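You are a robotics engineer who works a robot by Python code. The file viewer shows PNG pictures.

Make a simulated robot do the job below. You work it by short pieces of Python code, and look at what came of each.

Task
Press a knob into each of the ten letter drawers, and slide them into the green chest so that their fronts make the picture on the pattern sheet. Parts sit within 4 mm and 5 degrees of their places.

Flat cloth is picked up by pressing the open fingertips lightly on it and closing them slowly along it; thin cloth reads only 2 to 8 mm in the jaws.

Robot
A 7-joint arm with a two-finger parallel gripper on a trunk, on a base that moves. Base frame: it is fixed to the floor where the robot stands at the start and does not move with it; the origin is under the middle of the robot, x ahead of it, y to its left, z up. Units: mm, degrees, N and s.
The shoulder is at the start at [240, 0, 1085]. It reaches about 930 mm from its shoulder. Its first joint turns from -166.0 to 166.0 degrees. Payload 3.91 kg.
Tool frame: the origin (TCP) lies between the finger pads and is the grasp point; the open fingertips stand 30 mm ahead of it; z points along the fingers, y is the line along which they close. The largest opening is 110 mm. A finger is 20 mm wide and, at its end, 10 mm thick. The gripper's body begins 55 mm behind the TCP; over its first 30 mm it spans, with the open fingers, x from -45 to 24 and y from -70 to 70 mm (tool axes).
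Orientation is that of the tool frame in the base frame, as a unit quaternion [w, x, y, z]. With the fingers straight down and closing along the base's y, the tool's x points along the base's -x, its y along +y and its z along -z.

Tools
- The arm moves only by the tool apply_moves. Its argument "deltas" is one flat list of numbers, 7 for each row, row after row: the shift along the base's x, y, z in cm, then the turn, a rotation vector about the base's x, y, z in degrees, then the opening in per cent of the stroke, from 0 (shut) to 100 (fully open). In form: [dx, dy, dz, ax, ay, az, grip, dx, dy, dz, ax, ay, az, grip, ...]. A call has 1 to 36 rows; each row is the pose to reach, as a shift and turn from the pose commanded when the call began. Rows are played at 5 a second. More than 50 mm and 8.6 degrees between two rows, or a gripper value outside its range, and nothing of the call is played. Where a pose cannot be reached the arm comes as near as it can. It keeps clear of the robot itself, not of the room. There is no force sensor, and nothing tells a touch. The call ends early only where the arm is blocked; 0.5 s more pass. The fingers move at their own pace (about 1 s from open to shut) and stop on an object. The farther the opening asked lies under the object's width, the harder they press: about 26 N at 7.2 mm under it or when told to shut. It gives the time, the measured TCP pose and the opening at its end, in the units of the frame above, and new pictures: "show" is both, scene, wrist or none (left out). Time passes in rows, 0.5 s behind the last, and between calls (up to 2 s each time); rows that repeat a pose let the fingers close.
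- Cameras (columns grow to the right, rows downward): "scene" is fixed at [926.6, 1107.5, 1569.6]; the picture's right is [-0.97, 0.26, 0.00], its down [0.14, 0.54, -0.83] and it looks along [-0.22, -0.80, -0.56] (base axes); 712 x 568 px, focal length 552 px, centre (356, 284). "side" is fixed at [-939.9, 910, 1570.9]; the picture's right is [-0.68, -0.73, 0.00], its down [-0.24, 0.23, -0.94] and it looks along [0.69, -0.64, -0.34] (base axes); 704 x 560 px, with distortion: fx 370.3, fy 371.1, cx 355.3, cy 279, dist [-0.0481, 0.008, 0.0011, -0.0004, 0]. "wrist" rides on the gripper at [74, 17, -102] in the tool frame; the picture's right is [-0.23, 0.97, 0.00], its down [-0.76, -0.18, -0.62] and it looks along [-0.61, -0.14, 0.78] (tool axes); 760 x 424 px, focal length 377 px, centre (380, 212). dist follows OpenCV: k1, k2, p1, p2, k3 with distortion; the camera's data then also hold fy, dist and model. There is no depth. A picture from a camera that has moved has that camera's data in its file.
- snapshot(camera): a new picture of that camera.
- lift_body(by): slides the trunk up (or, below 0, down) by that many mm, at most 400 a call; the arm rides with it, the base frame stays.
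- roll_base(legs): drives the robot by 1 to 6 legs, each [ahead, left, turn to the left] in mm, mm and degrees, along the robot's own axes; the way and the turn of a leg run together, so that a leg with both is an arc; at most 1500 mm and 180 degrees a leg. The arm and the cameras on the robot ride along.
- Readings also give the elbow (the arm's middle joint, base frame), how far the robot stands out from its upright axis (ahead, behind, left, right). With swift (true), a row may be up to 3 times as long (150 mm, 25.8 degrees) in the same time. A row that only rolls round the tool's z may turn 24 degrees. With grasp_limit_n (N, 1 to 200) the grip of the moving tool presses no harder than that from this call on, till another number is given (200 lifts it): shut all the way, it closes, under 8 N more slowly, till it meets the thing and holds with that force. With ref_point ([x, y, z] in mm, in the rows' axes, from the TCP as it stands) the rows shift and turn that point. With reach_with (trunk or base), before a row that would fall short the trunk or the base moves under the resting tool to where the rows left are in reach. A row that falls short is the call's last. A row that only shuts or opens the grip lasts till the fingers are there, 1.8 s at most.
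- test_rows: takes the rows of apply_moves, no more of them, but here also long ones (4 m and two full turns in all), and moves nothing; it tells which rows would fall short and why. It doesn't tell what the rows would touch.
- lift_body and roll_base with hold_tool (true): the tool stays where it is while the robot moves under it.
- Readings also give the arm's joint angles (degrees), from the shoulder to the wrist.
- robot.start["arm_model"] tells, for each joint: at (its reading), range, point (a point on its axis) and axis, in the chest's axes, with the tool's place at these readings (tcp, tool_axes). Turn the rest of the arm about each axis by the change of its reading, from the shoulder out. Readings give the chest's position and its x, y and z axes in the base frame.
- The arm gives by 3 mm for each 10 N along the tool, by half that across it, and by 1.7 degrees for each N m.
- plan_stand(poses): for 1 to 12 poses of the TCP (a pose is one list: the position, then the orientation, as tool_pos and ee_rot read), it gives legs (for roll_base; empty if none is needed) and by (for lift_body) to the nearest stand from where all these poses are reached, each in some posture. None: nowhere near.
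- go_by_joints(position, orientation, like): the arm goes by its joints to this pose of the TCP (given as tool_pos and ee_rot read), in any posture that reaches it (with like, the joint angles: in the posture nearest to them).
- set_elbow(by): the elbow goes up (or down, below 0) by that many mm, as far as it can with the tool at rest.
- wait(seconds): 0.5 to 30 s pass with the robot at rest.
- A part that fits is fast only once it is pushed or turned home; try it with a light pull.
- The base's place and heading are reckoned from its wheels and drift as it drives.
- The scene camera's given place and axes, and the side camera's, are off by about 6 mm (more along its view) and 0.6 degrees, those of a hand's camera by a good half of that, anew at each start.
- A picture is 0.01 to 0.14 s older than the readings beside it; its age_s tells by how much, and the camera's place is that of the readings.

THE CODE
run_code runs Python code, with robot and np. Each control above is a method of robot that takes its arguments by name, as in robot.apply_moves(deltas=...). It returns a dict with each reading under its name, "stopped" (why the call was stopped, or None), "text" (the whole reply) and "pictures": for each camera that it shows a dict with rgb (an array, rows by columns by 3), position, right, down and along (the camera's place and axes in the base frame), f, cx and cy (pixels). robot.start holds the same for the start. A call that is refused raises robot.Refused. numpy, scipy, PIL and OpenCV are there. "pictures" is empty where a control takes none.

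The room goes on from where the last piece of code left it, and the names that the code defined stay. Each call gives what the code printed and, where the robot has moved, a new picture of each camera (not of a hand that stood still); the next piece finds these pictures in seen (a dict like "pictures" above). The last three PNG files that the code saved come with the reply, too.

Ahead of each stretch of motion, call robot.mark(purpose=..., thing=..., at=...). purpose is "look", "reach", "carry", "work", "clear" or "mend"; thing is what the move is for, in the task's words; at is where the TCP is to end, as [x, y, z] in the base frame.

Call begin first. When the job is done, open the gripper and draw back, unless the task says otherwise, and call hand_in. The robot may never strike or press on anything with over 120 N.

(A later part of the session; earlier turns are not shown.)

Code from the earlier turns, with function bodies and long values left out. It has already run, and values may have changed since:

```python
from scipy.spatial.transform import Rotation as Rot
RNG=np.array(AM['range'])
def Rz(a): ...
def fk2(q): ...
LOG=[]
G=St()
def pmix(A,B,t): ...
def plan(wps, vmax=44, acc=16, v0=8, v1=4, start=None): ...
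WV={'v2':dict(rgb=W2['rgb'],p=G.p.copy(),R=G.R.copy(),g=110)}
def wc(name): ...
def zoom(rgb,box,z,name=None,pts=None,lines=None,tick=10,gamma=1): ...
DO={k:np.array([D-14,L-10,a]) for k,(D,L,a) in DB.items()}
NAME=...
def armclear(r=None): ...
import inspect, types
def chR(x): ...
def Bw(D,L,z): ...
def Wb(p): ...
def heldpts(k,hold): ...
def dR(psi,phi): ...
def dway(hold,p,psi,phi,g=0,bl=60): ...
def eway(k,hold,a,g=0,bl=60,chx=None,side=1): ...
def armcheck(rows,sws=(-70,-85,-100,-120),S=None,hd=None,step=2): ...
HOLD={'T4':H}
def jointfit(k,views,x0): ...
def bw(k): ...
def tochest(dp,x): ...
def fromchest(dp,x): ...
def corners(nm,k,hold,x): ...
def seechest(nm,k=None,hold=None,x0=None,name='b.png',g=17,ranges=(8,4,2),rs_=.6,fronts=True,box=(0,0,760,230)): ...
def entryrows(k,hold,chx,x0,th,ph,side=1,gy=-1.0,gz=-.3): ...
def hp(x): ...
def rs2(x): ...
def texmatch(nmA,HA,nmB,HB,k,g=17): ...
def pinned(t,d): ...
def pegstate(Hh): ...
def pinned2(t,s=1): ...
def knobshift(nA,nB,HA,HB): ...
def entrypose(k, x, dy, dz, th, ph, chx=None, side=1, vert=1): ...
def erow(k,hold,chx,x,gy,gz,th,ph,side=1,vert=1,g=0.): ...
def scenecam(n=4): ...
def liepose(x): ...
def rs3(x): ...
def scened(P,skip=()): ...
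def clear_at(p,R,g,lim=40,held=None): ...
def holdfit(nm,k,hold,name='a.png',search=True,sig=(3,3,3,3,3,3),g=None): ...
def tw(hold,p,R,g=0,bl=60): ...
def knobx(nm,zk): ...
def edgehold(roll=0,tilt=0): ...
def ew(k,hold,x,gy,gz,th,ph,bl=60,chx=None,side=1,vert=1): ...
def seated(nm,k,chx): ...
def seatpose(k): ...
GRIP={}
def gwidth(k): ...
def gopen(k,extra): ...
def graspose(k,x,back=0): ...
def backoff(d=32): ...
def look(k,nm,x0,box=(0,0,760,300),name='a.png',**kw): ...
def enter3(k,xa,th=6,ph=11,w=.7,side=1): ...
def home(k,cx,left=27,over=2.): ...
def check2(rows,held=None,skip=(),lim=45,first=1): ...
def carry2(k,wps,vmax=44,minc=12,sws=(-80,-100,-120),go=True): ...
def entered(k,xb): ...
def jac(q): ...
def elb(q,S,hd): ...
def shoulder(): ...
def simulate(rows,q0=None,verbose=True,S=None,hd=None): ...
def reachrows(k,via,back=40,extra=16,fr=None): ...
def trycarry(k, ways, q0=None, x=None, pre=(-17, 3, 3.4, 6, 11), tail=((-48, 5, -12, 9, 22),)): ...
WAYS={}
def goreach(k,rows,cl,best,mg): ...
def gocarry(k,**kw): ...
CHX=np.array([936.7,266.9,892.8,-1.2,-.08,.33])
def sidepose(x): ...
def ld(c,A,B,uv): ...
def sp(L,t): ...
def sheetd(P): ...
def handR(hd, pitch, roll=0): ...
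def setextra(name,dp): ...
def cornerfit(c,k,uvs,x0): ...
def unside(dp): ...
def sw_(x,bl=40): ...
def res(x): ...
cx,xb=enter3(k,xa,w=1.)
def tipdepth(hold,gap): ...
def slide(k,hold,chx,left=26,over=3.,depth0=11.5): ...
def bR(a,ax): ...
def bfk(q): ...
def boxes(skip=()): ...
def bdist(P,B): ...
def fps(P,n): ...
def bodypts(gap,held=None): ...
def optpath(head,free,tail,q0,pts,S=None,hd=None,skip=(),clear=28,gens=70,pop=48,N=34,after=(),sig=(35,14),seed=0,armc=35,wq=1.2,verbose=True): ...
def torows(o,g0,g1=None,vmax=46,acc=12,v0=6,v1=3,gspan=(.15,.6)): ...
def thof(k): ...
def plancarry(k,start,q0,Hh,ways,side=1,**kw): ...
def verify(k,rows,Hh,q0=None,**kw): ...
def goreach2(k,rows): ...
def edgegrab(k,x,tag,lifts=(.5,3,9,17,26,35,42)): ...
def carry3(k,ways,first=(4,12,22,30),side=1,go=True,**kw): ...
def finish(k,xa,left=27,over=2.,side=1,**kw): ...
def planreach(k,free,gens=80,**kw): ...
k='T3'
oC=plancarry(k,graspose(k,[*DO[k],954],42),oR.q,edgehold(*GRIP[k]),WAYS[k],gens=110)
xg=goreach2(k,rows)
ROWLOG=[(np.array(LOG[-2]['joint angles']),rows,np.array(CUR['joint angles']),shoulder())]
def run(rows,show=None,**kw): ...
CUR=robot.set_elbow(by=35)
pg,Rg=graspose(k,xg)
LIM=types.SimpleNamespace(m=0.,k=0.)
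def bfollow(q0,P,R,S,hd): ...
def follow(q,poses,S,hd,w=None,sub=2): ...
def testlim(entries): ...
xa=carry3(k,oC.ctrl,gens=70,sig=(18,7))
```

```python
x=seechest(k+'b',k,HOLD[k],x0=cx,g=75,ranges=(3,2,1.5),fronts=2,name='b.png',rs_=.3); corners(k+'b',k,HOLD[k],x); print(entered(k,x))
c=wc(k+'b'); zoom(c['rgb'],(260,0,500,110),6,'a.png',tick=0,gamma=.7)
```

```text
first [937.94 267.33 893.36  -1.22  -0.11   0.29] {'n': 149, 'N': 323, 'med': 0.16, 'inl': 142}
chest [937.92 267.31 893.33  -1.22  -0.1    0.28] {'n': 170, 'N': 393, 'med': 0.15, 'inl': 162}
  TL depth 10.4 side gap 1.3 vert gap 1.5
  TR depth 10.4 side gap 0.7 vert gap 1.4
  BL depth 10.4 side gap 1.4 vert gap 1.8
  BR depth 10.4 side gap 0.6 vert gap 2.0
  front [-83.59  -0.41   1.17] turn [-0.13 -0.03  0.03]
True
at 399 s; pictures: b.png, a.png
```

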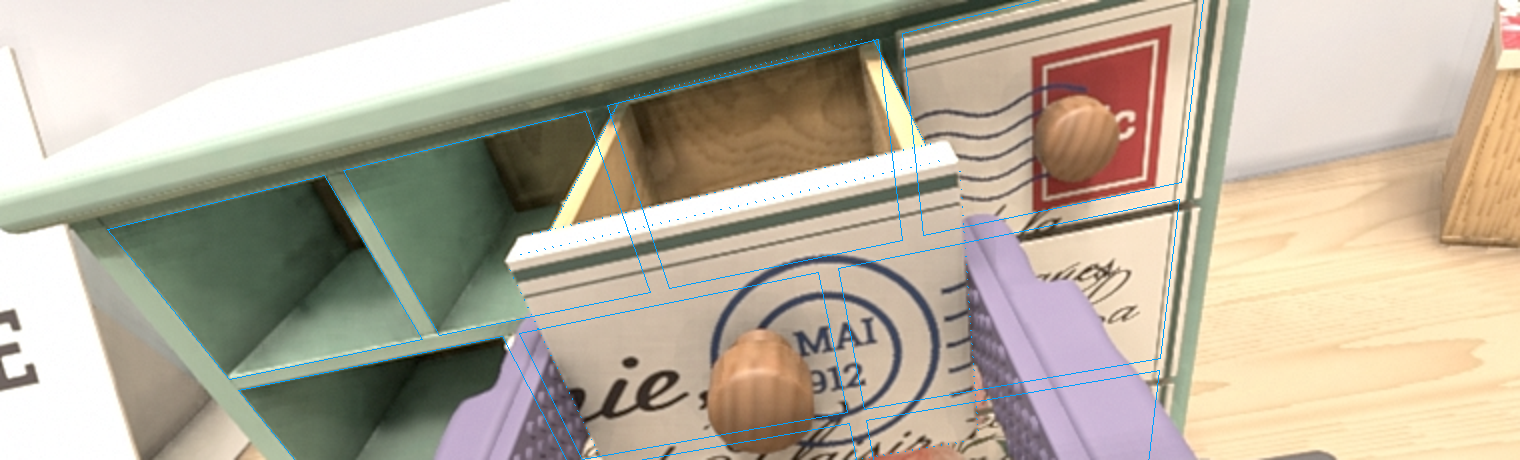

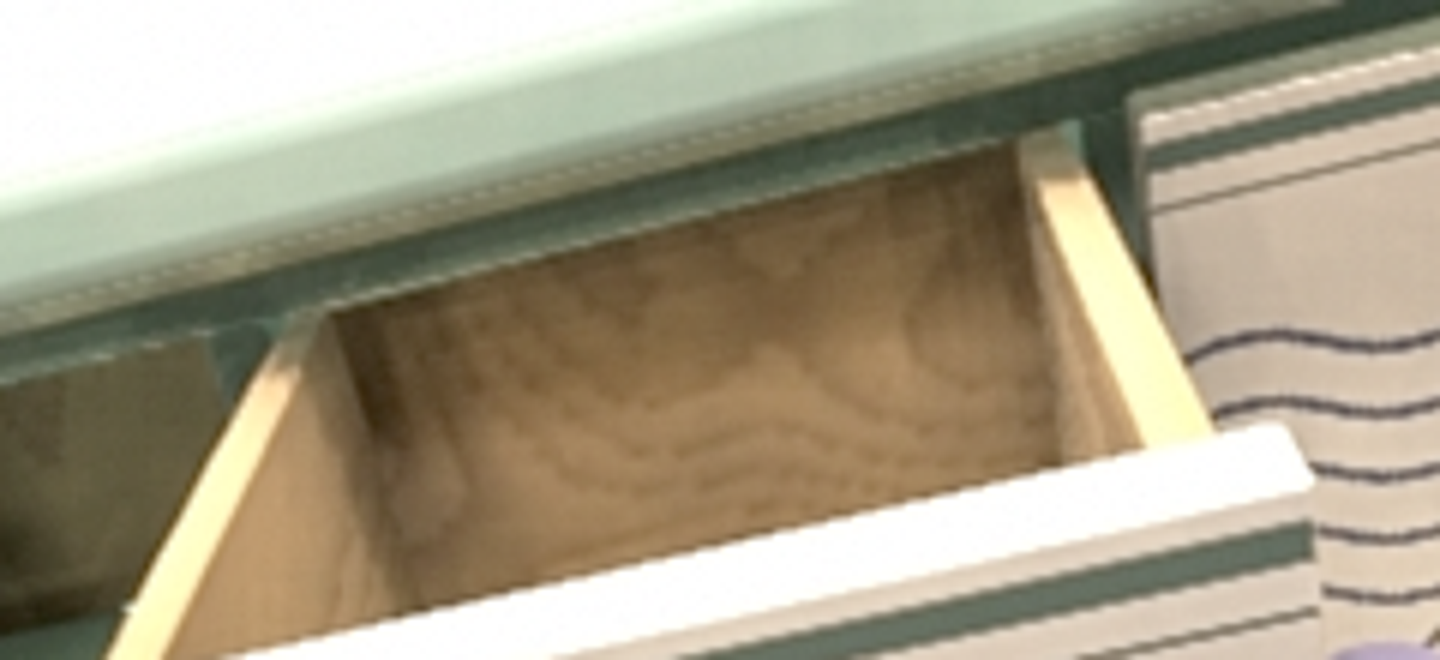

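```python
def look(k,nm,x0,box=(0,0,760,300),name='a.png',**kw):
    HOLD[k]=holdfit(nm,k,HOLD[k],search=False,name=name); x=seechest(nm,k,HOLD[k],x0=x0,g=gwidth(k),box=box,**{**dict(ranges=(3.5,2,1.5),fronts=2,rs_=.3),**kw}); corners(nm,k,HOLD[k],x); return x
c2=(cx+x)/2*.8+CHX*.2; home(k,c2,28,2.)
```

```text
19 {'chest': (5, 18), 'in T4': (3, 18), 'in M2': (21, 17), 'in M3': (21, 17)}
t 404.8 n 19 stopped None cmd [ 899.87  228.36 1039.5 ] err [-2.59 -0.09 -0.  ] rot [-0.24  0.12 -0.15] grip 56.4 elbow [459.  57. 826.] sz 1137.5 q [-68, 27, 64, 124, 102, 51, 33]
first [938.73 267.3  893.27  -0.98  -0.12   0.28] {'n': 66, 'N': 98, 'med': 0.18, 'inl': 64}
chest [940.26 268.44 892.34  -0.73  -0.22   0.4 ] {'n': 88, 'N': 179, 'med': 0.18, 'inl': 86}
T3 off its seat [ 1.72 -1.71 -2.87] turn [-0.08  3.34 -0.04] {'n': 74, 'N': 108, 'med': 0.1, 'inl': 74} front in tool [-3.45  0.95 32.43]
at 405 s; pictures: scene, wrist, side, a.png
```

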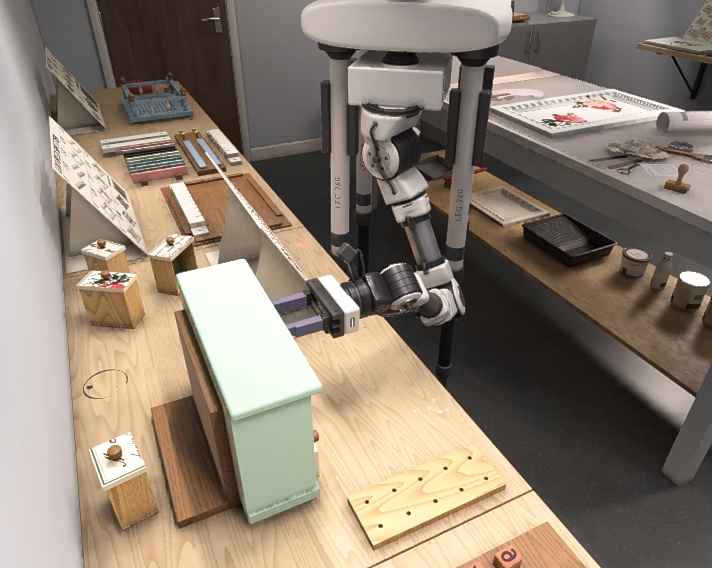

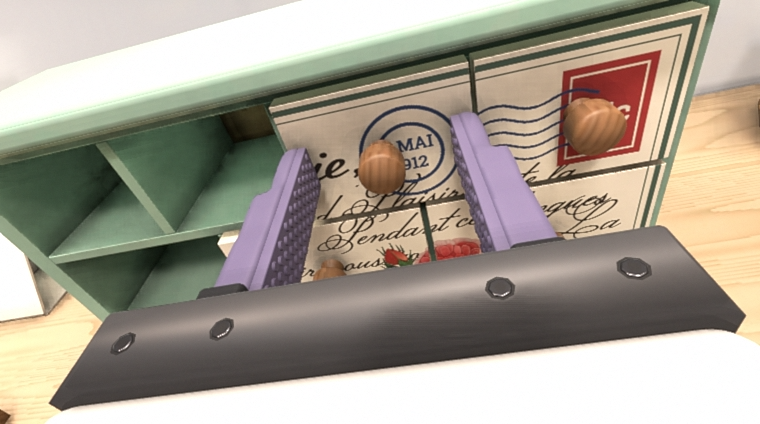

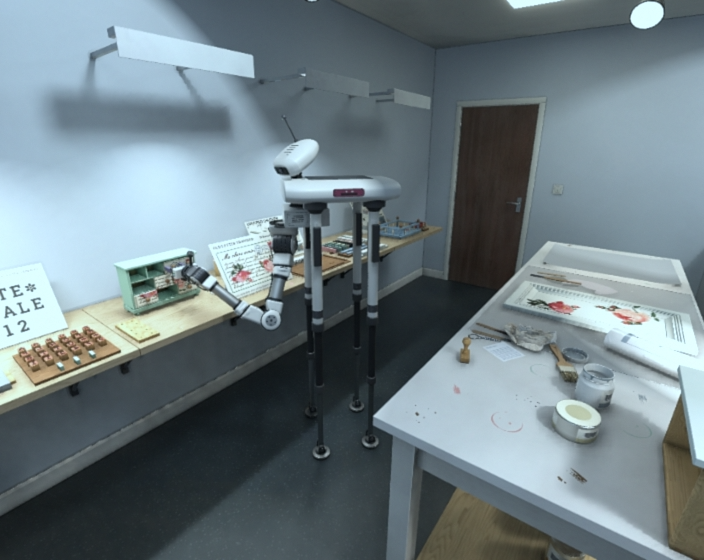

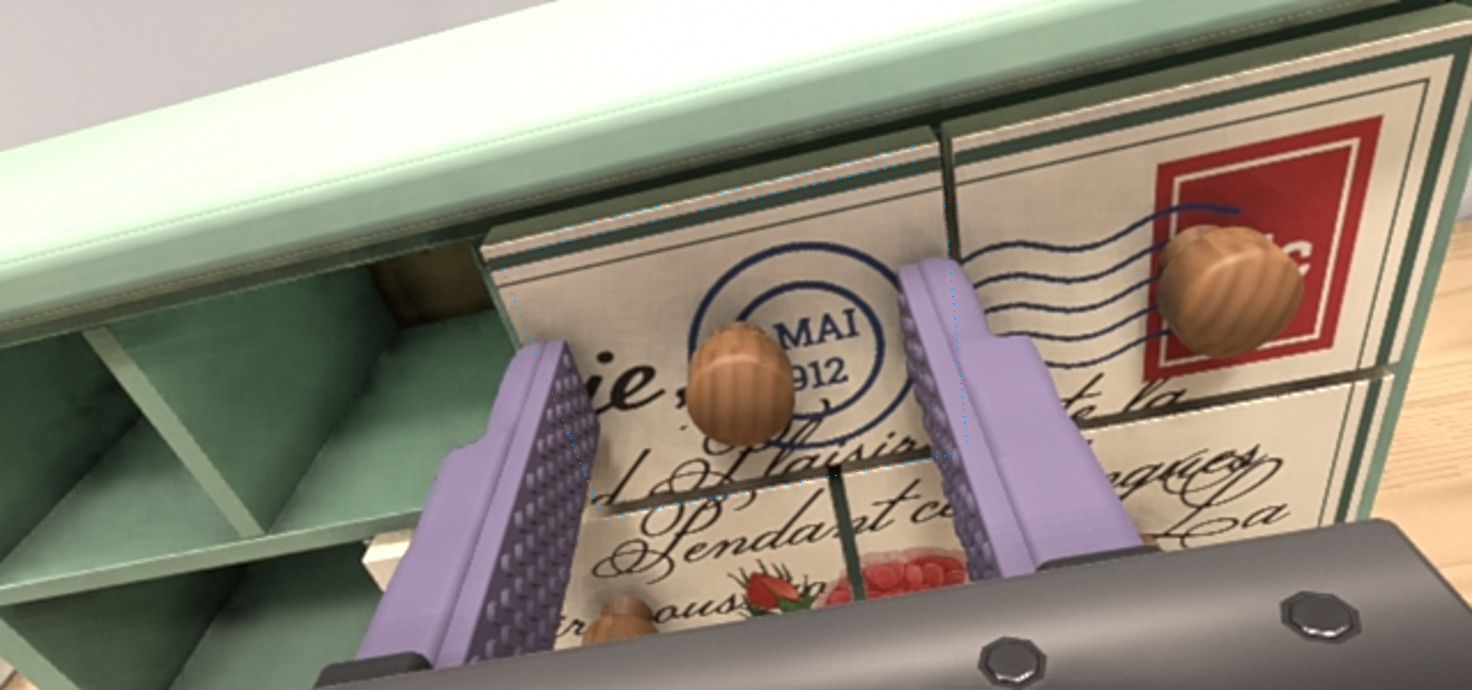

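```python
k='B2'; GRIP[k]=(-90,-7)
oR=planreach(k,[((820,215,1130),.08),((860,120,1250),.4),((980,-140,1250),.8)],gens=110,armc=40); rows=torows(oR,G.g,gopen(k,16),acc=15,v0=7); print(len(rows),check2(rows,first=2)); simulate(rows+[graspose(k,[*DO[k],954])+(0,)])
WAYS[k]=[((1000,-245,1200),130,85),((960,-60,1290),90,62),((810,180,1230),35,32),((745,280,1010),-3,14)]
oC=plancarry(k,graspose(k,[*DO[k],954],42),oR.q,edgehold(*GRIP[k]),WAYS[k],gens=130); rowsC=torows(oC,0.,acc=10,v0=5); verify(k,rowsC,edgehold(*GRIP[k]),oR.q)
print(np.array([r_[0] for r_ in rows[::2]]).round())
```

```text
{'len': 721, 'short': 0.0, 'arm': 27, 'self': 82, 'mg': array([92., 14., 52., 15., 62., 23., 53.]), 'qend': array([  16.,  105.,   91.,  104.,   82.,   89., -118.]), 'qlast': array([  16.,  102.,   95.,  104.,   86.,   86., -119.]), 'f': 1159}
20 {'chest': (22, 2), 'in T4': (21, 2), 'in T3': (11, 2), 'sheet': (27, 6), 'B2': (19, 19)}
 arm {'up': ('sheet', 50, 20), 'el': ('sheet', 27, 20), 'fo': ('sheet', 28, 20), 'self': ('', 82, 1)} margins [92. 15. 52. 15. 63. 23. 53.] step 13 end q [  16.  102.   95.  104.   86.   86. -119.] elbow [ 829.   49. 1208.]
{'len': 901, 'short': 0.0, 'arm': -8, 'self': 64, 'mg': array([83., 13., 56., 10., 67., 16., 19.]), 'qend': array([-76.,  28.,  60., 108.,  82.,  78., 145.]), 'qlast': array([-63.,  23.,  61., 102.,  84.,  57., 153.]), 'f': 1784}
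26 {'sheet': (27, 11), 'M1': (44, 4), 'chest': (16, 25), 'in T4': (38, 17), 'in T3': (28, 19), 'in M2': (11, 25), 'in M3': (20, 25), 'in B1': (11, 25), 'in B3': (19, 25), 'table': (44, 25)}
 arm {'up': ('sheet', 73, 0), 'el': ('sheet', 50, 0), 'fo': ('sheet', 58, 0), 'self': ('', 64, 19)} margins [83. 13. 56. 10. 66. 15. 27.] step 16 end q [-76.  28.  59. 108.  83.  78. 145.] elbow [431.  53. 828.]
[[ 893.  228. 1040.]
 [ 866.  211. 1069.]
 [ 867.  165. 1122.]
 [ 880.  100. 1158.]
 [ 901.   22. 1170.]
 [ 926.  -59. 1160.]
 [ 955. -141. 1137.]
 [ 983. -216. 1104.]
 [ 998. -256. 1042.]
 [ 999. -258. 1006.]]
at 405 s; pictures: none, as the robot has not moved
```

```python
S0,h0=shoulder(); print(S0)
def withq(q,S,hd,p,R): return follow(q,[(p,R)],S,hd)[-1]
for tilt,dz in((-7,26),(0,26),(8,26)):
    GRIP[k]=(-90,tilt); S1=S0+[0,0,dz]; print('tilt',tilt,'dz',dz)
    o1=planreach(k,[(c_[0],c_[1]) for c_ in oR.ctrl],gens=50,armc=40,S=S1,sig=(20,8))
    o2=plancarry(k,graspose(k,[*DO[k],954],42),o1.q,edgehold(*GRIP[k]),oC.ctrl,gens=70,S=S1,sig=(25,10))
```

```text
[ 514.06 -114.5  1137.52]
tilt -7 dz 26
{'len': 719, 'short': 1.0, 'arm': 37, 'self': 79, 'mg': array([90., 15., 50., 12., 63., 24., 52.]), 'qend': array([  16.,  103.,   94.,  104.,   85.,   87., -119.]), 'qlast': array([  17.,  100.,   97.,  105.,   88.,   84., -120.]), 'f': 1091}
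{'len': 909, 'short': 0.0, 'arm': 3, 'self': 49, 'mg': array([75., 13., 53.,  9., 66., 25., 14.]), 'qend': array([-83.,  32.,  71., 106.,  78.,  72., 150.]), 'qlast': array([-69.,  26.,  69., 100.,  79.,  53., 158.]), 'f': 1716}
tilt 0 dz 26
{'len': 756, 'short': 0.7, 'arm': 40, 'self': 79, 'mg': array([90., 15., 49., 15., 63., 28., 57.]), 'qend': array([  15.,  103.,   94.,  102.,   78.,   83., -114.]), 'qlast': array([  15.,  101.,   98.,  102.,   81.,   80., -115.]), 'f': 1105}
{'len': 911, 'short': 0.2, 'arm': 2, 'self': 41, 'mg': array([69., 12., 53.,  7., 65., 24., 16.]), 'qend': array([-90.,  31.,  78., 111.,  82.,  64., 147.]), 'qlast': array([-75.,  23.,  76., 104.,  85.,  45., 154.]), 'f': 1731}
tilt 8 dz 26
{'len': 797, 'short': 0.7, 'arm': 39, 'self': 79, 'mg': array([90., 15., 48., 18., 63., 30., 64.]), 'qend': array([  13.,  103.,   95.,   99.,   70.,   80., -108.]), 'qlast': array([  14.,  100.,   99.,   99.,   73.,   77., -108.]), 'f': 1153}
{'len': 928, 'short': 0.1, 'arm': -6, 'self': 57, 'mg': array([70., 12., 52., 16., 63., 19., 18.]), 'qend': array([-89.,  17.,  69., 116.,  98.,  71., 143.]), 'qlast': array([-78.,  14.,  75., 109.,  99.,  44., 148.]), 'f': 1775}
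at 405 s; pictures: none, as the robot has not moved
```

```python
GRIP[k]=(-90,-7); xg=goreach2(k,rows); testlim(ROWLOG[-1:])
pg,Rg=graspose(k,xg); simulate(plan([(pg,Rg,G.g)]));
```

```text
arm {'up': ('sheet', 70, 19), 'el': ('sheet', 47, 19), 'fo': ('sheet', 53, 19), 'self': ('', 82, 1)} margins [92. 15. 56. 15. 63. 23. 54.] step 13 end q [  16.  105.   91.  104.   82.   89. -118.] elbow [ 824.   48. 1227.]
20 {'chest': (22, 2), 'in T4': (21, 2), 'in T3': (11, 2), 'sheet': (27, 6), 'B2': (19, 19)}
Traceback (most recent call last):
  File "code203", line 1, in <module>
    GRIP[k]=(-90,-7); xg=goreach2(k,rows); testlim(ROWLOG[-1:])
                         ~~~~~~~~^^^^^^^^
  File "code189", line 2, in goreach2
    cl=check2(rows,first=2); Q,best,mg=simulate(rows); print(len(rows),cl); return goreach(k,rows,cl,best,mg)
                                                                                   ~~~~~~~^^^^^^^^^^^^^^^^^^^
  File "code154", line 7, in goreach
    assert min(v[0] for v in cl.values())>12 and min(v[1] for a,v in best.items() if a!='self')>14 and mg.min()>2
           ^^^^^^^^^^^^^^^^^^^^^^^^^^^^^^^^^^^^^^^^^^^^^^^^^^^^^^^^^^^^^^^^^^^^^^^^^^^^^^^^^^^^^^^^^^^^^^^^^^^^^^
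AssertionError
at 405 s; pictures: none, as the robot has not moved
```

```python
def goreach2(k,rows):
    cl=check2(rows,first=2); Q,best,mg=simulate(rows); print(len(rows),cl)
    return goreach(k,rows,{a:((v[0]+4,v[1]) if a[:2]=='in' else v) for a,v in cl.items()},best,mg)
xg=goreach2(k,rows); testlim(ROWLOG[-1:])
pg,Rg=graspose(k,xg); simulate(plan([(pg,Rg,G.g)]));
```

```text
arm {'up': ('sheet', 70, 19), 'el': ('sheet', 47, 19), 'fo': ('sheet', 53, 19), 'self': ('', 82, 1)} margins [92. 15. 56. 15. 63. 23. 54.] step 13 end q [  16.  105.   91.  104.   82.   89. -118.] elbow [ 824.   48. 1227.]
20 {'chest': (22, 2), 'in T4': (21, 2), 'in T3': (11, 2), 'sheet': (27, 6), 'B2': (19, 19)}
t 409.1 n 20 stopped None cmd [ 999.2  -257.69 1002.9 ] err [-1.62 -0.11  0.5 ] rot [-0.15  0.09  0.21] grip 73.3 elbow [ 823.   48. 1235.] sz 1139.8 q [16, 105, 92, 104, 82, 88, -118]
({'upper': ('sheet', 78), 'elbow': ('sheet', 51), 'fore': ('sheet', 55)}, 'swivel', -76, 'dist', 499, array([ 514., -114., 1140.]))
B2 seen [1001.21 -253.33  137.26  952.85] tilt [0.66 0.67] {'n': 121, 'N': 147, 'med': 0.29, 'inl': 101}
    [ 0. -1. -1. -0.  1.  1.  0.]
 arm {'up': ('sheet', 55, 3), 'el': ('sheet', 32, 3), 'fo': ('sheet', 30, 3), 'self': ('', 170, 0)} margins [148.  19.  51.  42.  78.  28.  54.] step 2 end q [  16.  102.   96.  105.   86.   85. -118.] elbow [ 828.   50. 1213.]
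at 409 s; pictures: scene, wrist, side, a.png
```

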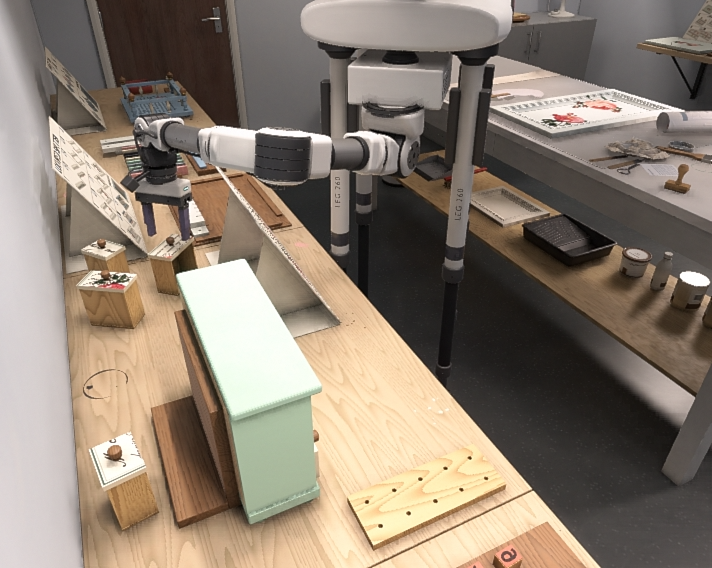

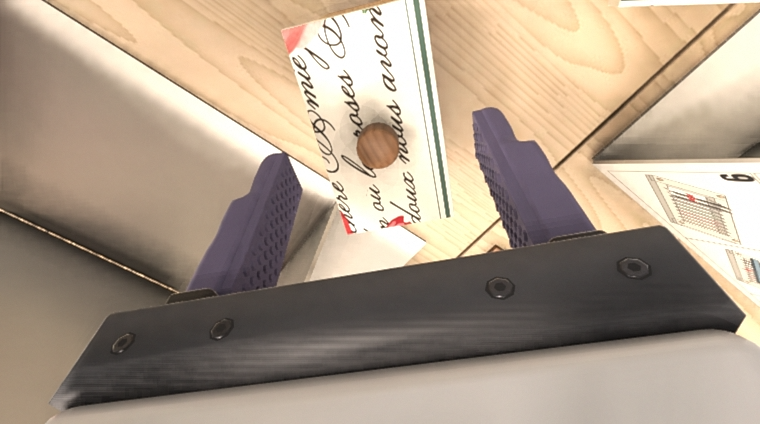

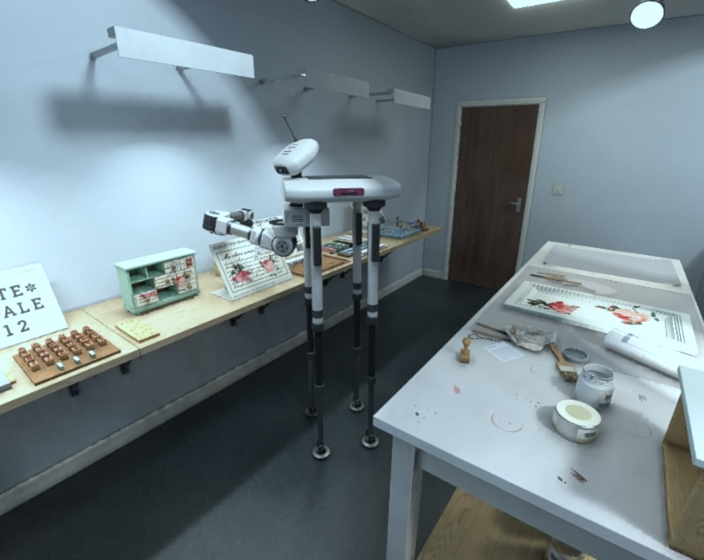

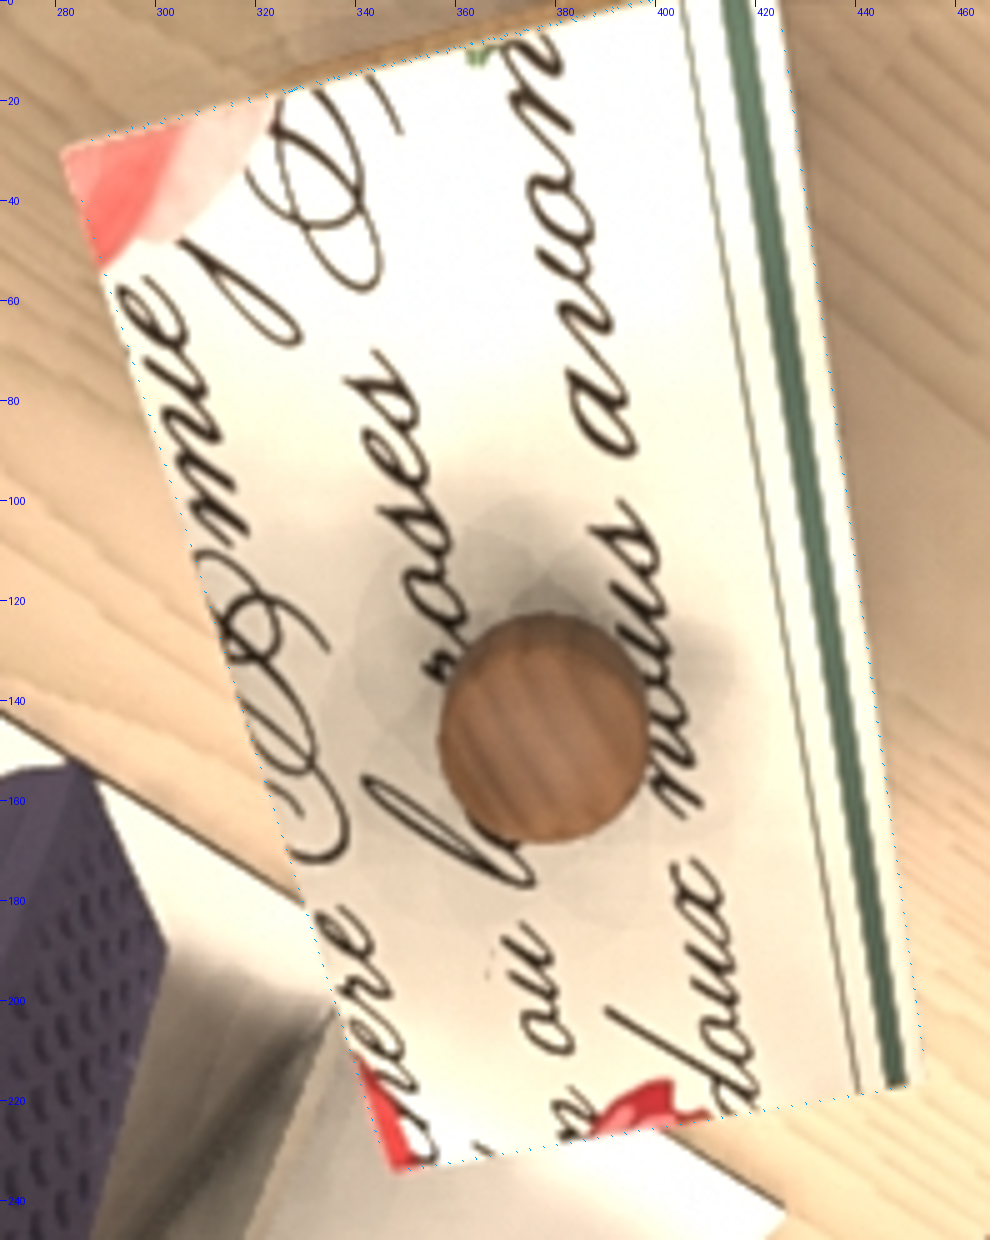

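```python
H_=edgegrab(k,xg,k+'g'); print(np.degrees(Rot.from_matrix(H_[1]@edgehold(-90,0)[1].T).as_rotvec()))
```

```text
t 413.1 n 14 stopped None cmd [1000.13 -254.49 1004.33] err [-1.94 -0.06 -0.03] rot [-0.06 -0.11  0.46] grip 56.4 elbow [ 821.   49. 1238.] sz 1139.8 q [15, 106, 92, 104, 82, 87, -117]
B2 in hand [-0.41 -0.05  8.16] moved [-0.9  -0.05 -0.87] turned [-0.1   0.21  0.22] {'n': 118, 'N': 183, 'med': 0.16, 'inl': 102}
[-0.09 -6.79  0.22]
at 413 s; pictures: scene, wrist, side, c.png
```

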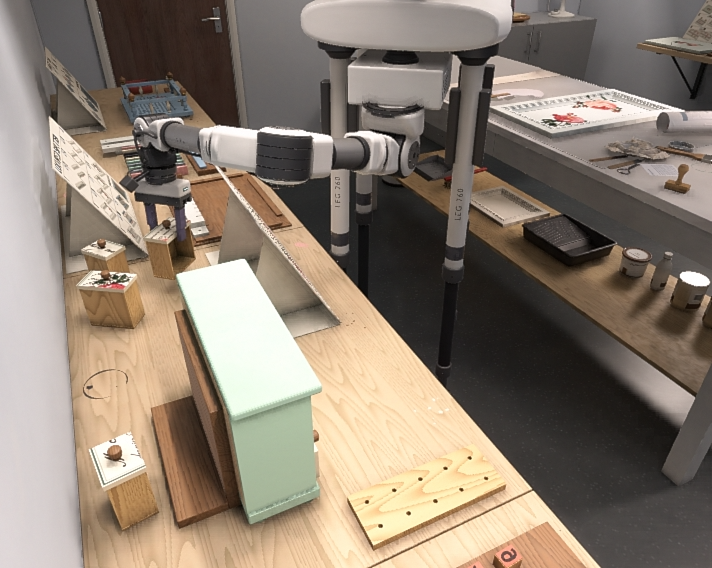

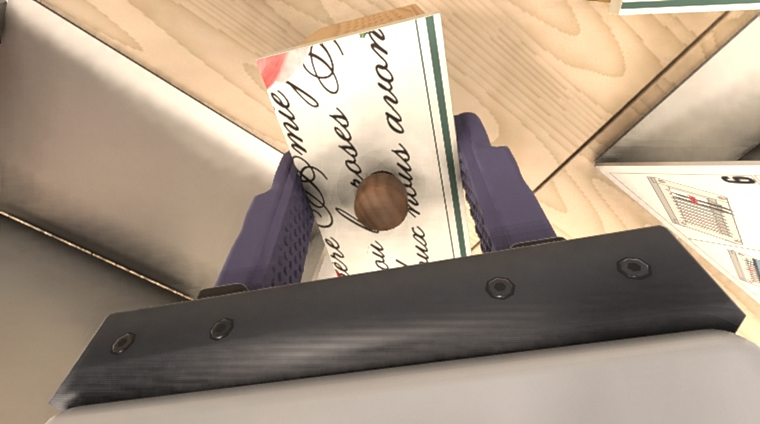

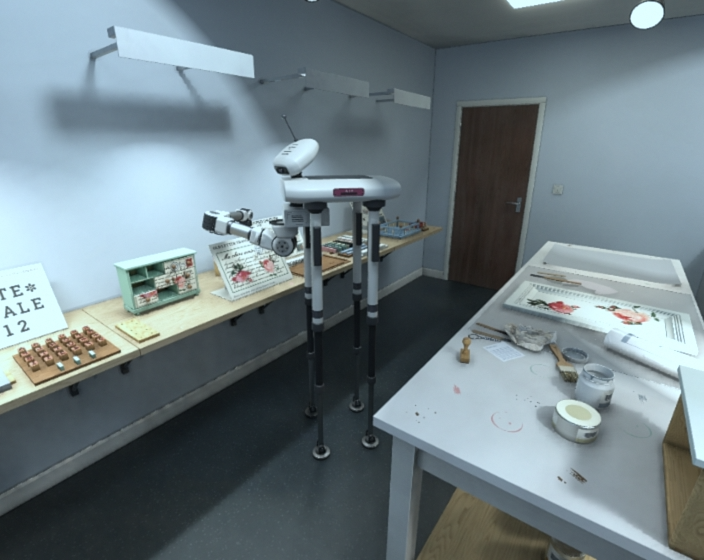

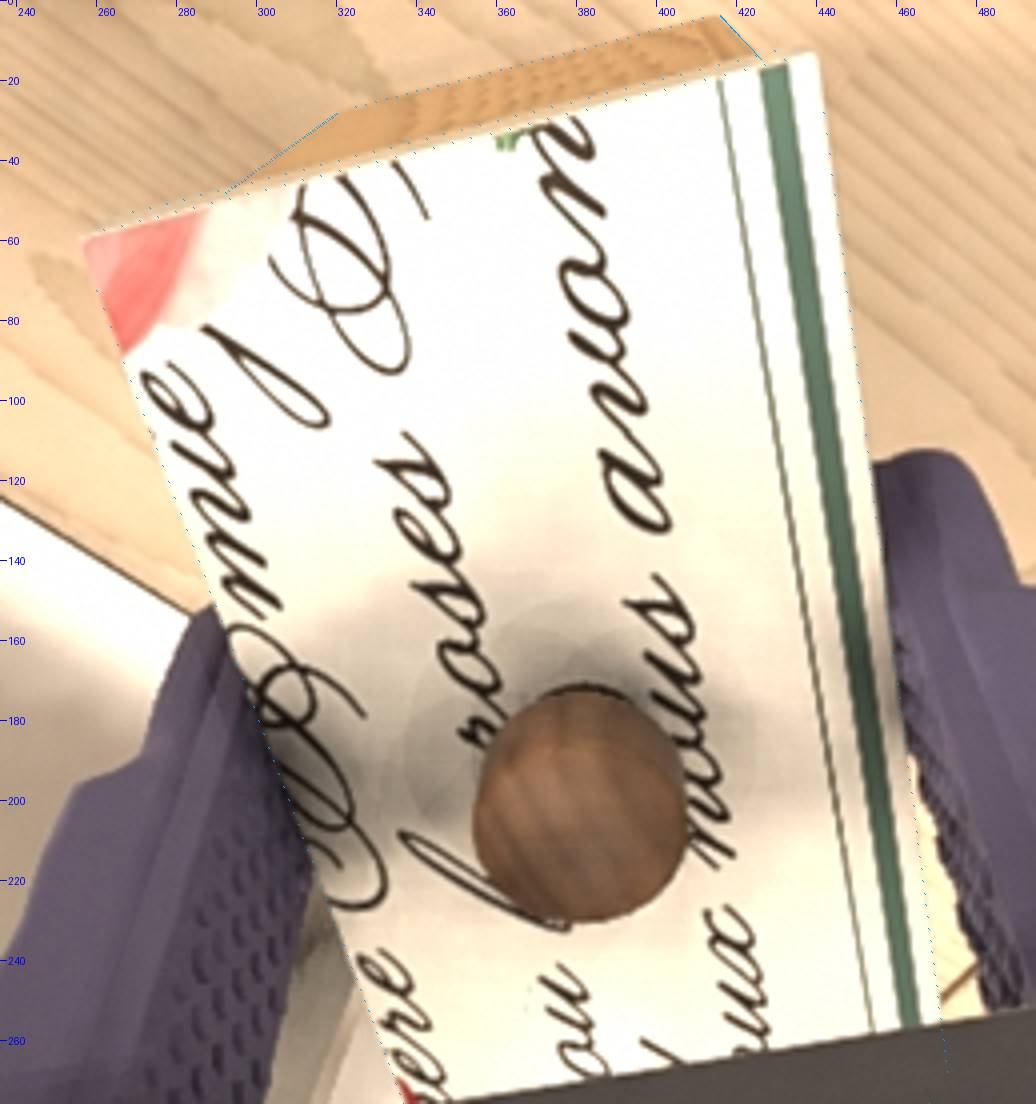

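```python
robot.mark(purpose='carry',thing='drawer '+NAME[k],at=Bw(*erow(k,HOLD[k],CHX,-17,3,3.4,6,11)[0]).tolist())
sz0=CUR['chest position'][2]; CUR=robot.lift_body(by=24); LOG.append(CUR); G.p=G.p+[0,0,24]; print(CUR['text']); print(sz0,Wb(CUR['tool_pos'])-G.p)
r=robot.snapshot(camera='wrist'); WV[k+'l']=dict(rgb=r['pictures']['wrist']['rgb'],p=G.p.copy(),R=G.R.copy(),g=CUR['grip_width'],r=CUR)
H_=holdfit(k+'l',k,HOLD[k],search=True,name=None)
Hh=HOLD[k]; e=lambda x,gy=3,gz=3.4:erow(k,Hh,CHX,x,gy,gz,6,11)[:2]
oC2=optpath([(G.p,G.R),(G.p+[0,0,25],G.R)],o2.ctrl if False else oC.ctrl,[e(-36,3,0),e(-17)],np.array(CUR['joint angles']),bodypts(57,(k,Hh)),gens=100,sig=(25,10),clear=30)
rowsC=torows(oC2,0.,acc=10,v0=5); verify(k,rowsC,Hh); print(np.array([r_[0] for r_ in rowsC[::2]]).round())
```

```text
t: 414.1
tool_pos: [1030.1, -64.8, 1026.9]
ee_rot: [-0.029, 0.871, 0.487, 0.054]
grip_width: 56.4
joint angles: [15.4, 105.2, 91.9, 104.0, 81.9, 87.6, -117.2]
elbow: [801.4, 202.3, 1258.1]
trunk travel left (down, up): [-678.0, 4.0]
robot x, y, heading: [407.3, -226.9, 60.1]
stands out: [639.0, 340.0, 340.0, 516.0]
chest position: [477.7, -104.2, 1163.7]
chest axes: [[0.4979, 0.8672, 0.0], [-0.8672, 0.4979, 0.0001], [0.0, 0.0, 1.0]]
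1139.8 [ 0.03 -0.43 -1.43]
B2 in hand [-0.41 -0.07  8.21] moved [ 0.   -0.01  0.05] turned [ 0.   -0.02 -0.02] {'n': 107, 'N': 183, 'med': 0.17, 'inl': 93}
{'len': 913, 'short': 0.0, 'arm': 75, 'self': 68, 'mg': array([85., 13., 55., 17., 74., 21., 24.]), 'qend': array([-76.,  24.,  58., 106.,  85.,  80., 148.]), 'qlast': array([-76.,  24.,  58., 106.,  85.,  80., 148.]), 'f': 1415}
26 {'sheet': (28, 11), 'chest': (16, 25), 'in T3': (29, 19), 'in T4': (42, 17), 'in M2': (11, 25), 'in M3': (20, 25), 'in B1': (11, 25), 'in B3': (19, 25), 'table': (44, 25)}
 arm {'up': ('sheet', 101, 0), 'el': ('sheet', 78, 0), 'fo': ('table', 77, 25), 'self': ('', 68, 19)} margins [85. 14. 56. 17. 74. 20. 24.] step 15 end q [-76.  24.  58. 106.  85.  80. 148.] elbow [445.  36. 842.]
[[1000. -254. 1033.]
 [ 996. -233. 1065.]
 [ 985. -176. 1117.]
 [ 967. -106. 1168.]
 [ 942.  -31. 1210.]
 [ 907.   46. 1232.]
 [ 863.  118. 1226.]
 [ 818.  178. 1193.]
 [ 783.  220. 1141.]
 [ 765.  249. 1075.]
 [ 768.  268. 1009.]
 [ 783.  277.  962.]
 [ 799.  280.  942.]]
at 414 s; pictures: scene, wrist, side
```

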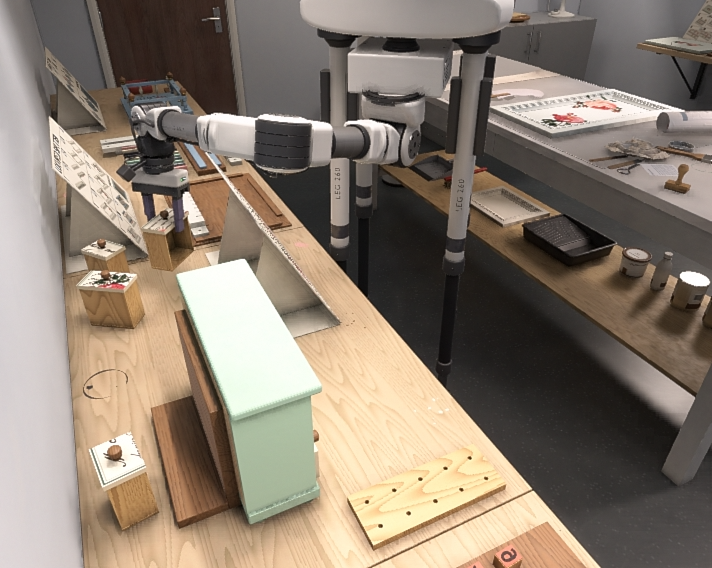

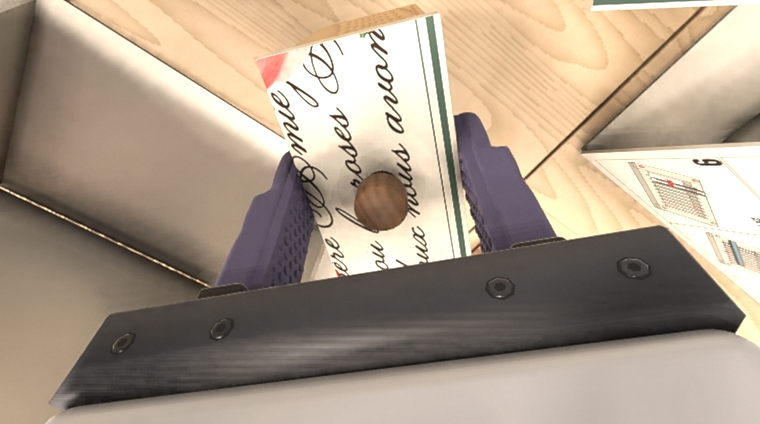

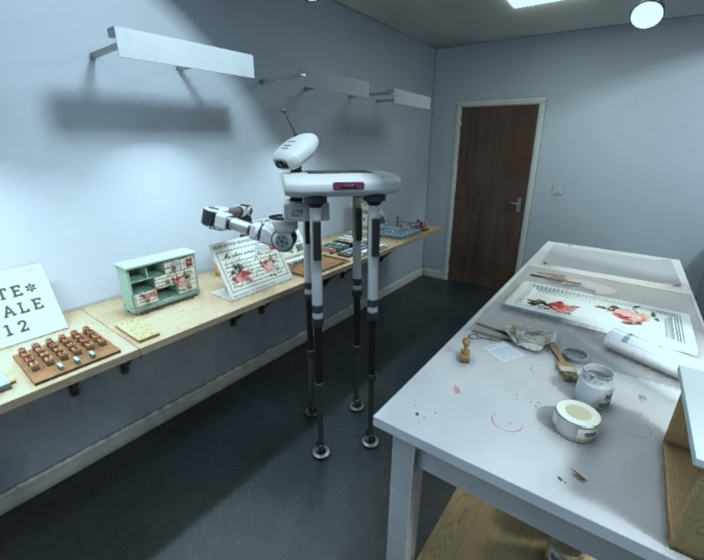

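```python
r=run(rowsC); assert abs(r['grip_width']-gwidth(k))<2; testlim(ROWLOG[-1:])
CUR=robot.set_elbow(by=65); LOG.append(CUR); print(CUR['joint angles'],Wb(CUR['elbow']),Wb(CUR['tool_pos'])-G.p,armclear())
r=robot.snapshot(camera='wrist'); WV[k+'a']=dict(rgb=r['pictures']['wrist']['rgb'],p=G.p.copy(),R=G.R.copy(),g=CUR['grip_width'],r=CUR)
xa=look(k,k+'a',CHX)
simulate(entryrows(k,HOLD[k],CHX,-17,6,11)+slide(k,HOLD[k],CHX,28,2)[-1:]);
```

```text
t 419.5 n 26 stopped None cmd [802.08 280.12 940.75] err [0.2  0.09 0.65] rot [-0.35 -0.05  0.1 ] grip 56.4 elbow [440.  35. 847.] sz 1164.8 q [-77, 25, 60, 106, 84, 79, 148]
    [ 1. -1. -2.  0.  1.  1.  0.]
[-88.1, 45.4, 85.4, 106.2, 65.6, 58.1, 153.8] [345.87  84.35 908.6 ] [0.42 0.15 0.75] ({'upper': ('table', 235), 'elbow': ('table', 230), 'fore': ('table', 87)}, 'swivel', -130, 'dist', 489, array([ 515., -115., 1163.]))
B2 in hand [-0.45 -0.19  7.98] moved [-0.03 -0.14 -0.17] turned [-0.28  0.1   0.04] {'n': 120, 'N': 183, 'med': 0.15, 'inl': 108}
first [936.65 267.68 892.83  -1.21  -0.24   0.45] {'n': 137, 'N': 405, 'med': 0.19, 'inl': 120}
chest [936.78 267.78 892.89  -1.22  -0.27   0.49] {'n': 133, 'N': 430, 'med': 0.19, 'inl': 118}
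  TL depth -16.9 side gap 3.9 vert gap 3.8
  TR depth -27.1 side gap -1.4 vert gap 3.6
  BL depth -27.1 side gap 2.9 vert gap 0.5
  BR depth -37.3 side gap -0.4 vert gap 0.7
  front [-118.33    8.58   19.76] turn [ 0.48 11.44 -6.09]
 arm {'up': ('table', 173, 10), 'el': ('table', 156, 10), 'fo': ('table', 14, 10), 'self': ('', 51, 9)} margins [74. 78. 59. 41. 96. 58.  9.] step 13 end q [-78.  34.  84. 101.  68.  45. 162.] elbow [419.  70. 867.]
at 421 s; pictures: scene, wrist, side, a.png, b.png
```

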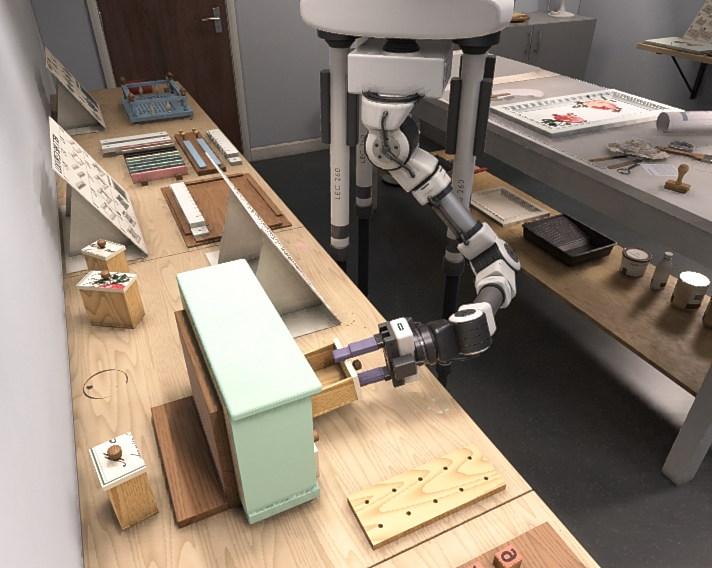

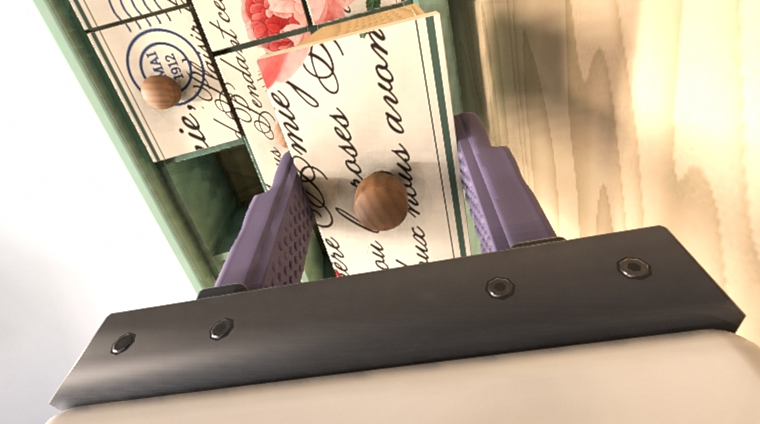

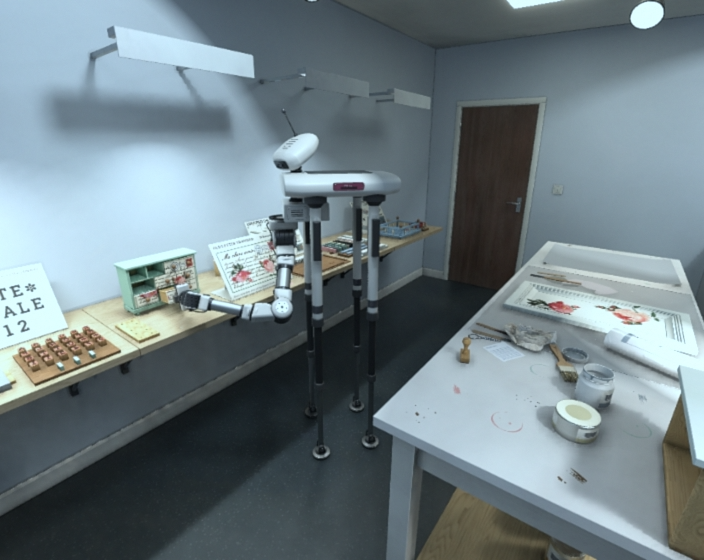

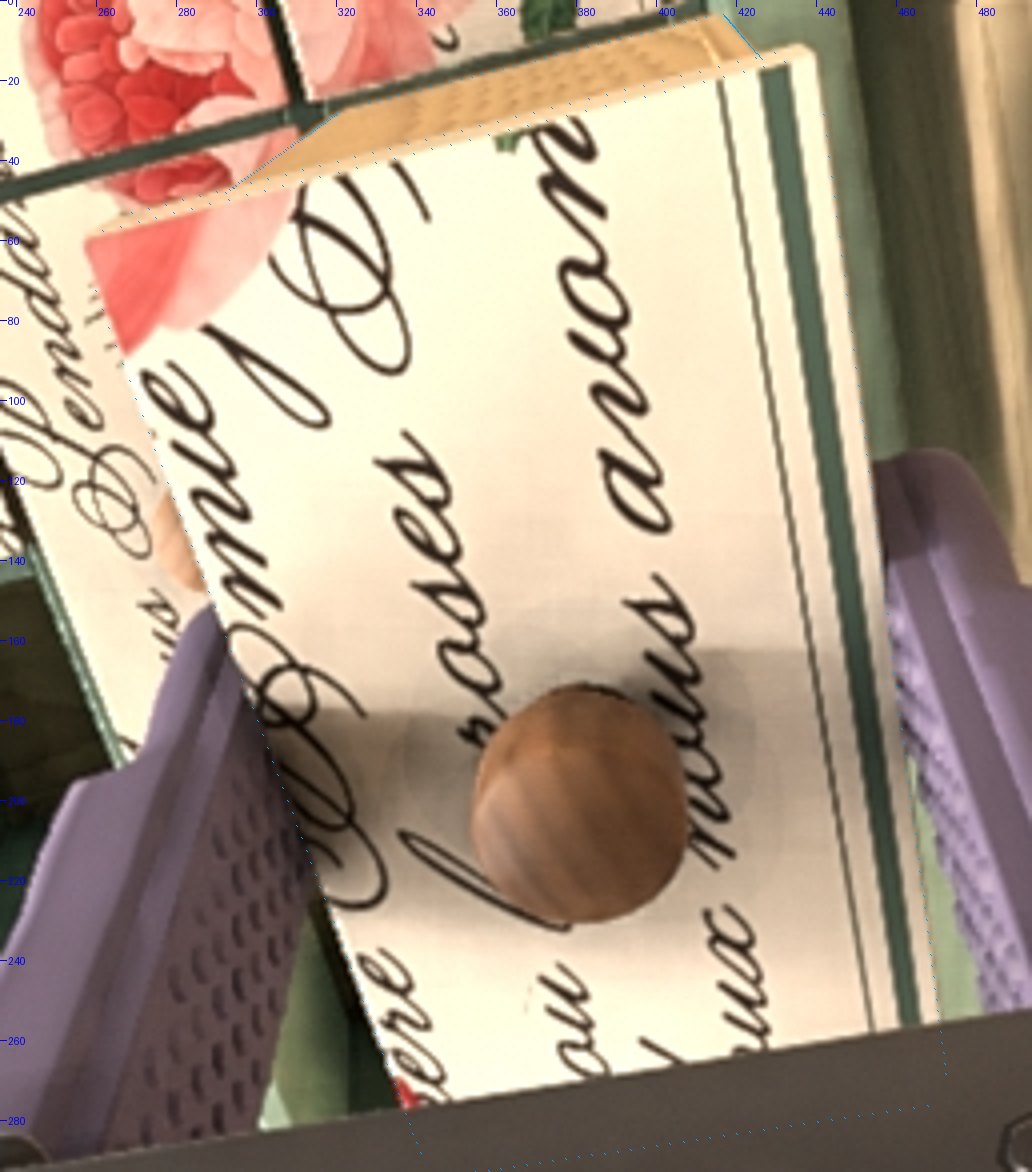

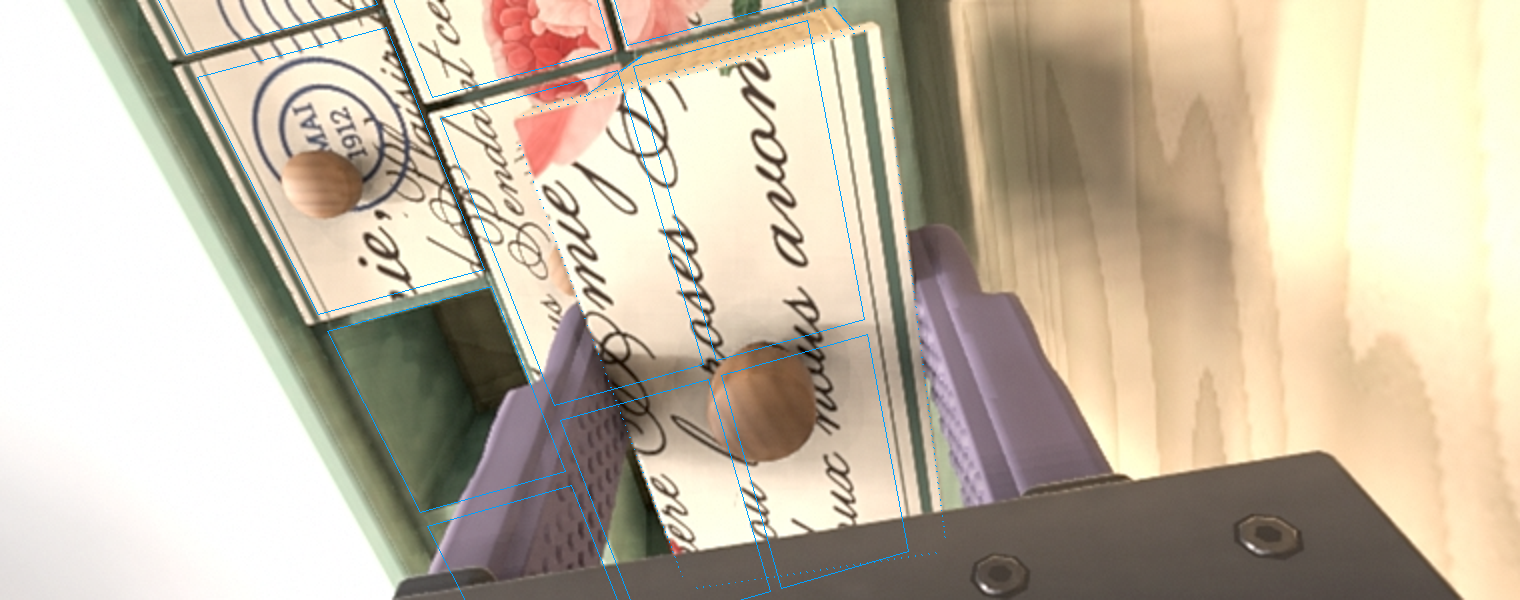

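```python
finish(k,xa+[0,.3,0,0,0,0],left=28,over=2.2)
```

```text
arm {'up': ('table', 172, 10), 'el': ('table', 155, 10), 'fo': ('table', 14, 10), 'self': ('', 52, 9)} margins [74. 78. 59. 41. 97. 58.  9.] step 13 end q [-77.  34.  83. 101.  67.  45. 163.] elbow [420.  71. 867.]
cx [936.76 267.72 892.87  -1.21  -0.21   0.44] {'table': (9, 9)}
t 423.4 n 10 stopped None cmd [837.6  270.09 920.61] err [-0.62  1.53 -0.21] rot [-0.47 -0.08 -0.06] grip 56.4 elbow [387.  36. 861.] sz 1163.2 q [-90, 33, 88, 105, 66, 52, 163]
B2 in hand [-0.4  -0.13  7.77] moved [ 0.05  0.07 -0.22] turned [-0.02  0.38 -0.07] {'n': 126, 'N': 185, 'med': 0.19, 'inl': 109}
first [940.11 268.1  894.1   -1.25  -0.35   0.69] {'n': 137, 'N': 438, 'med': 0.3, 'inl': 125}
chest [939.87 268.09 894.02  -1.23  -0.31   0.68] {'n': 138, 'N': 459, 'med': 0.3, 'inl': 124}
  TL depth 8.6 side gap 1.9 vert gap 3.1
  TR depth 8.0 side gap 0.1 vert gap 2.6
  BL depth 8.5 side gap 2.2 vert gap 0.2
  BR depth 7.8 side gap -0.2 vert gap 0.7
  front [-85.79  -0.38  -0.  ] turn [-0.31  0.12 -0.37]
CHECK
at 423 s; pictures: scene, wrist, side, b.png
```

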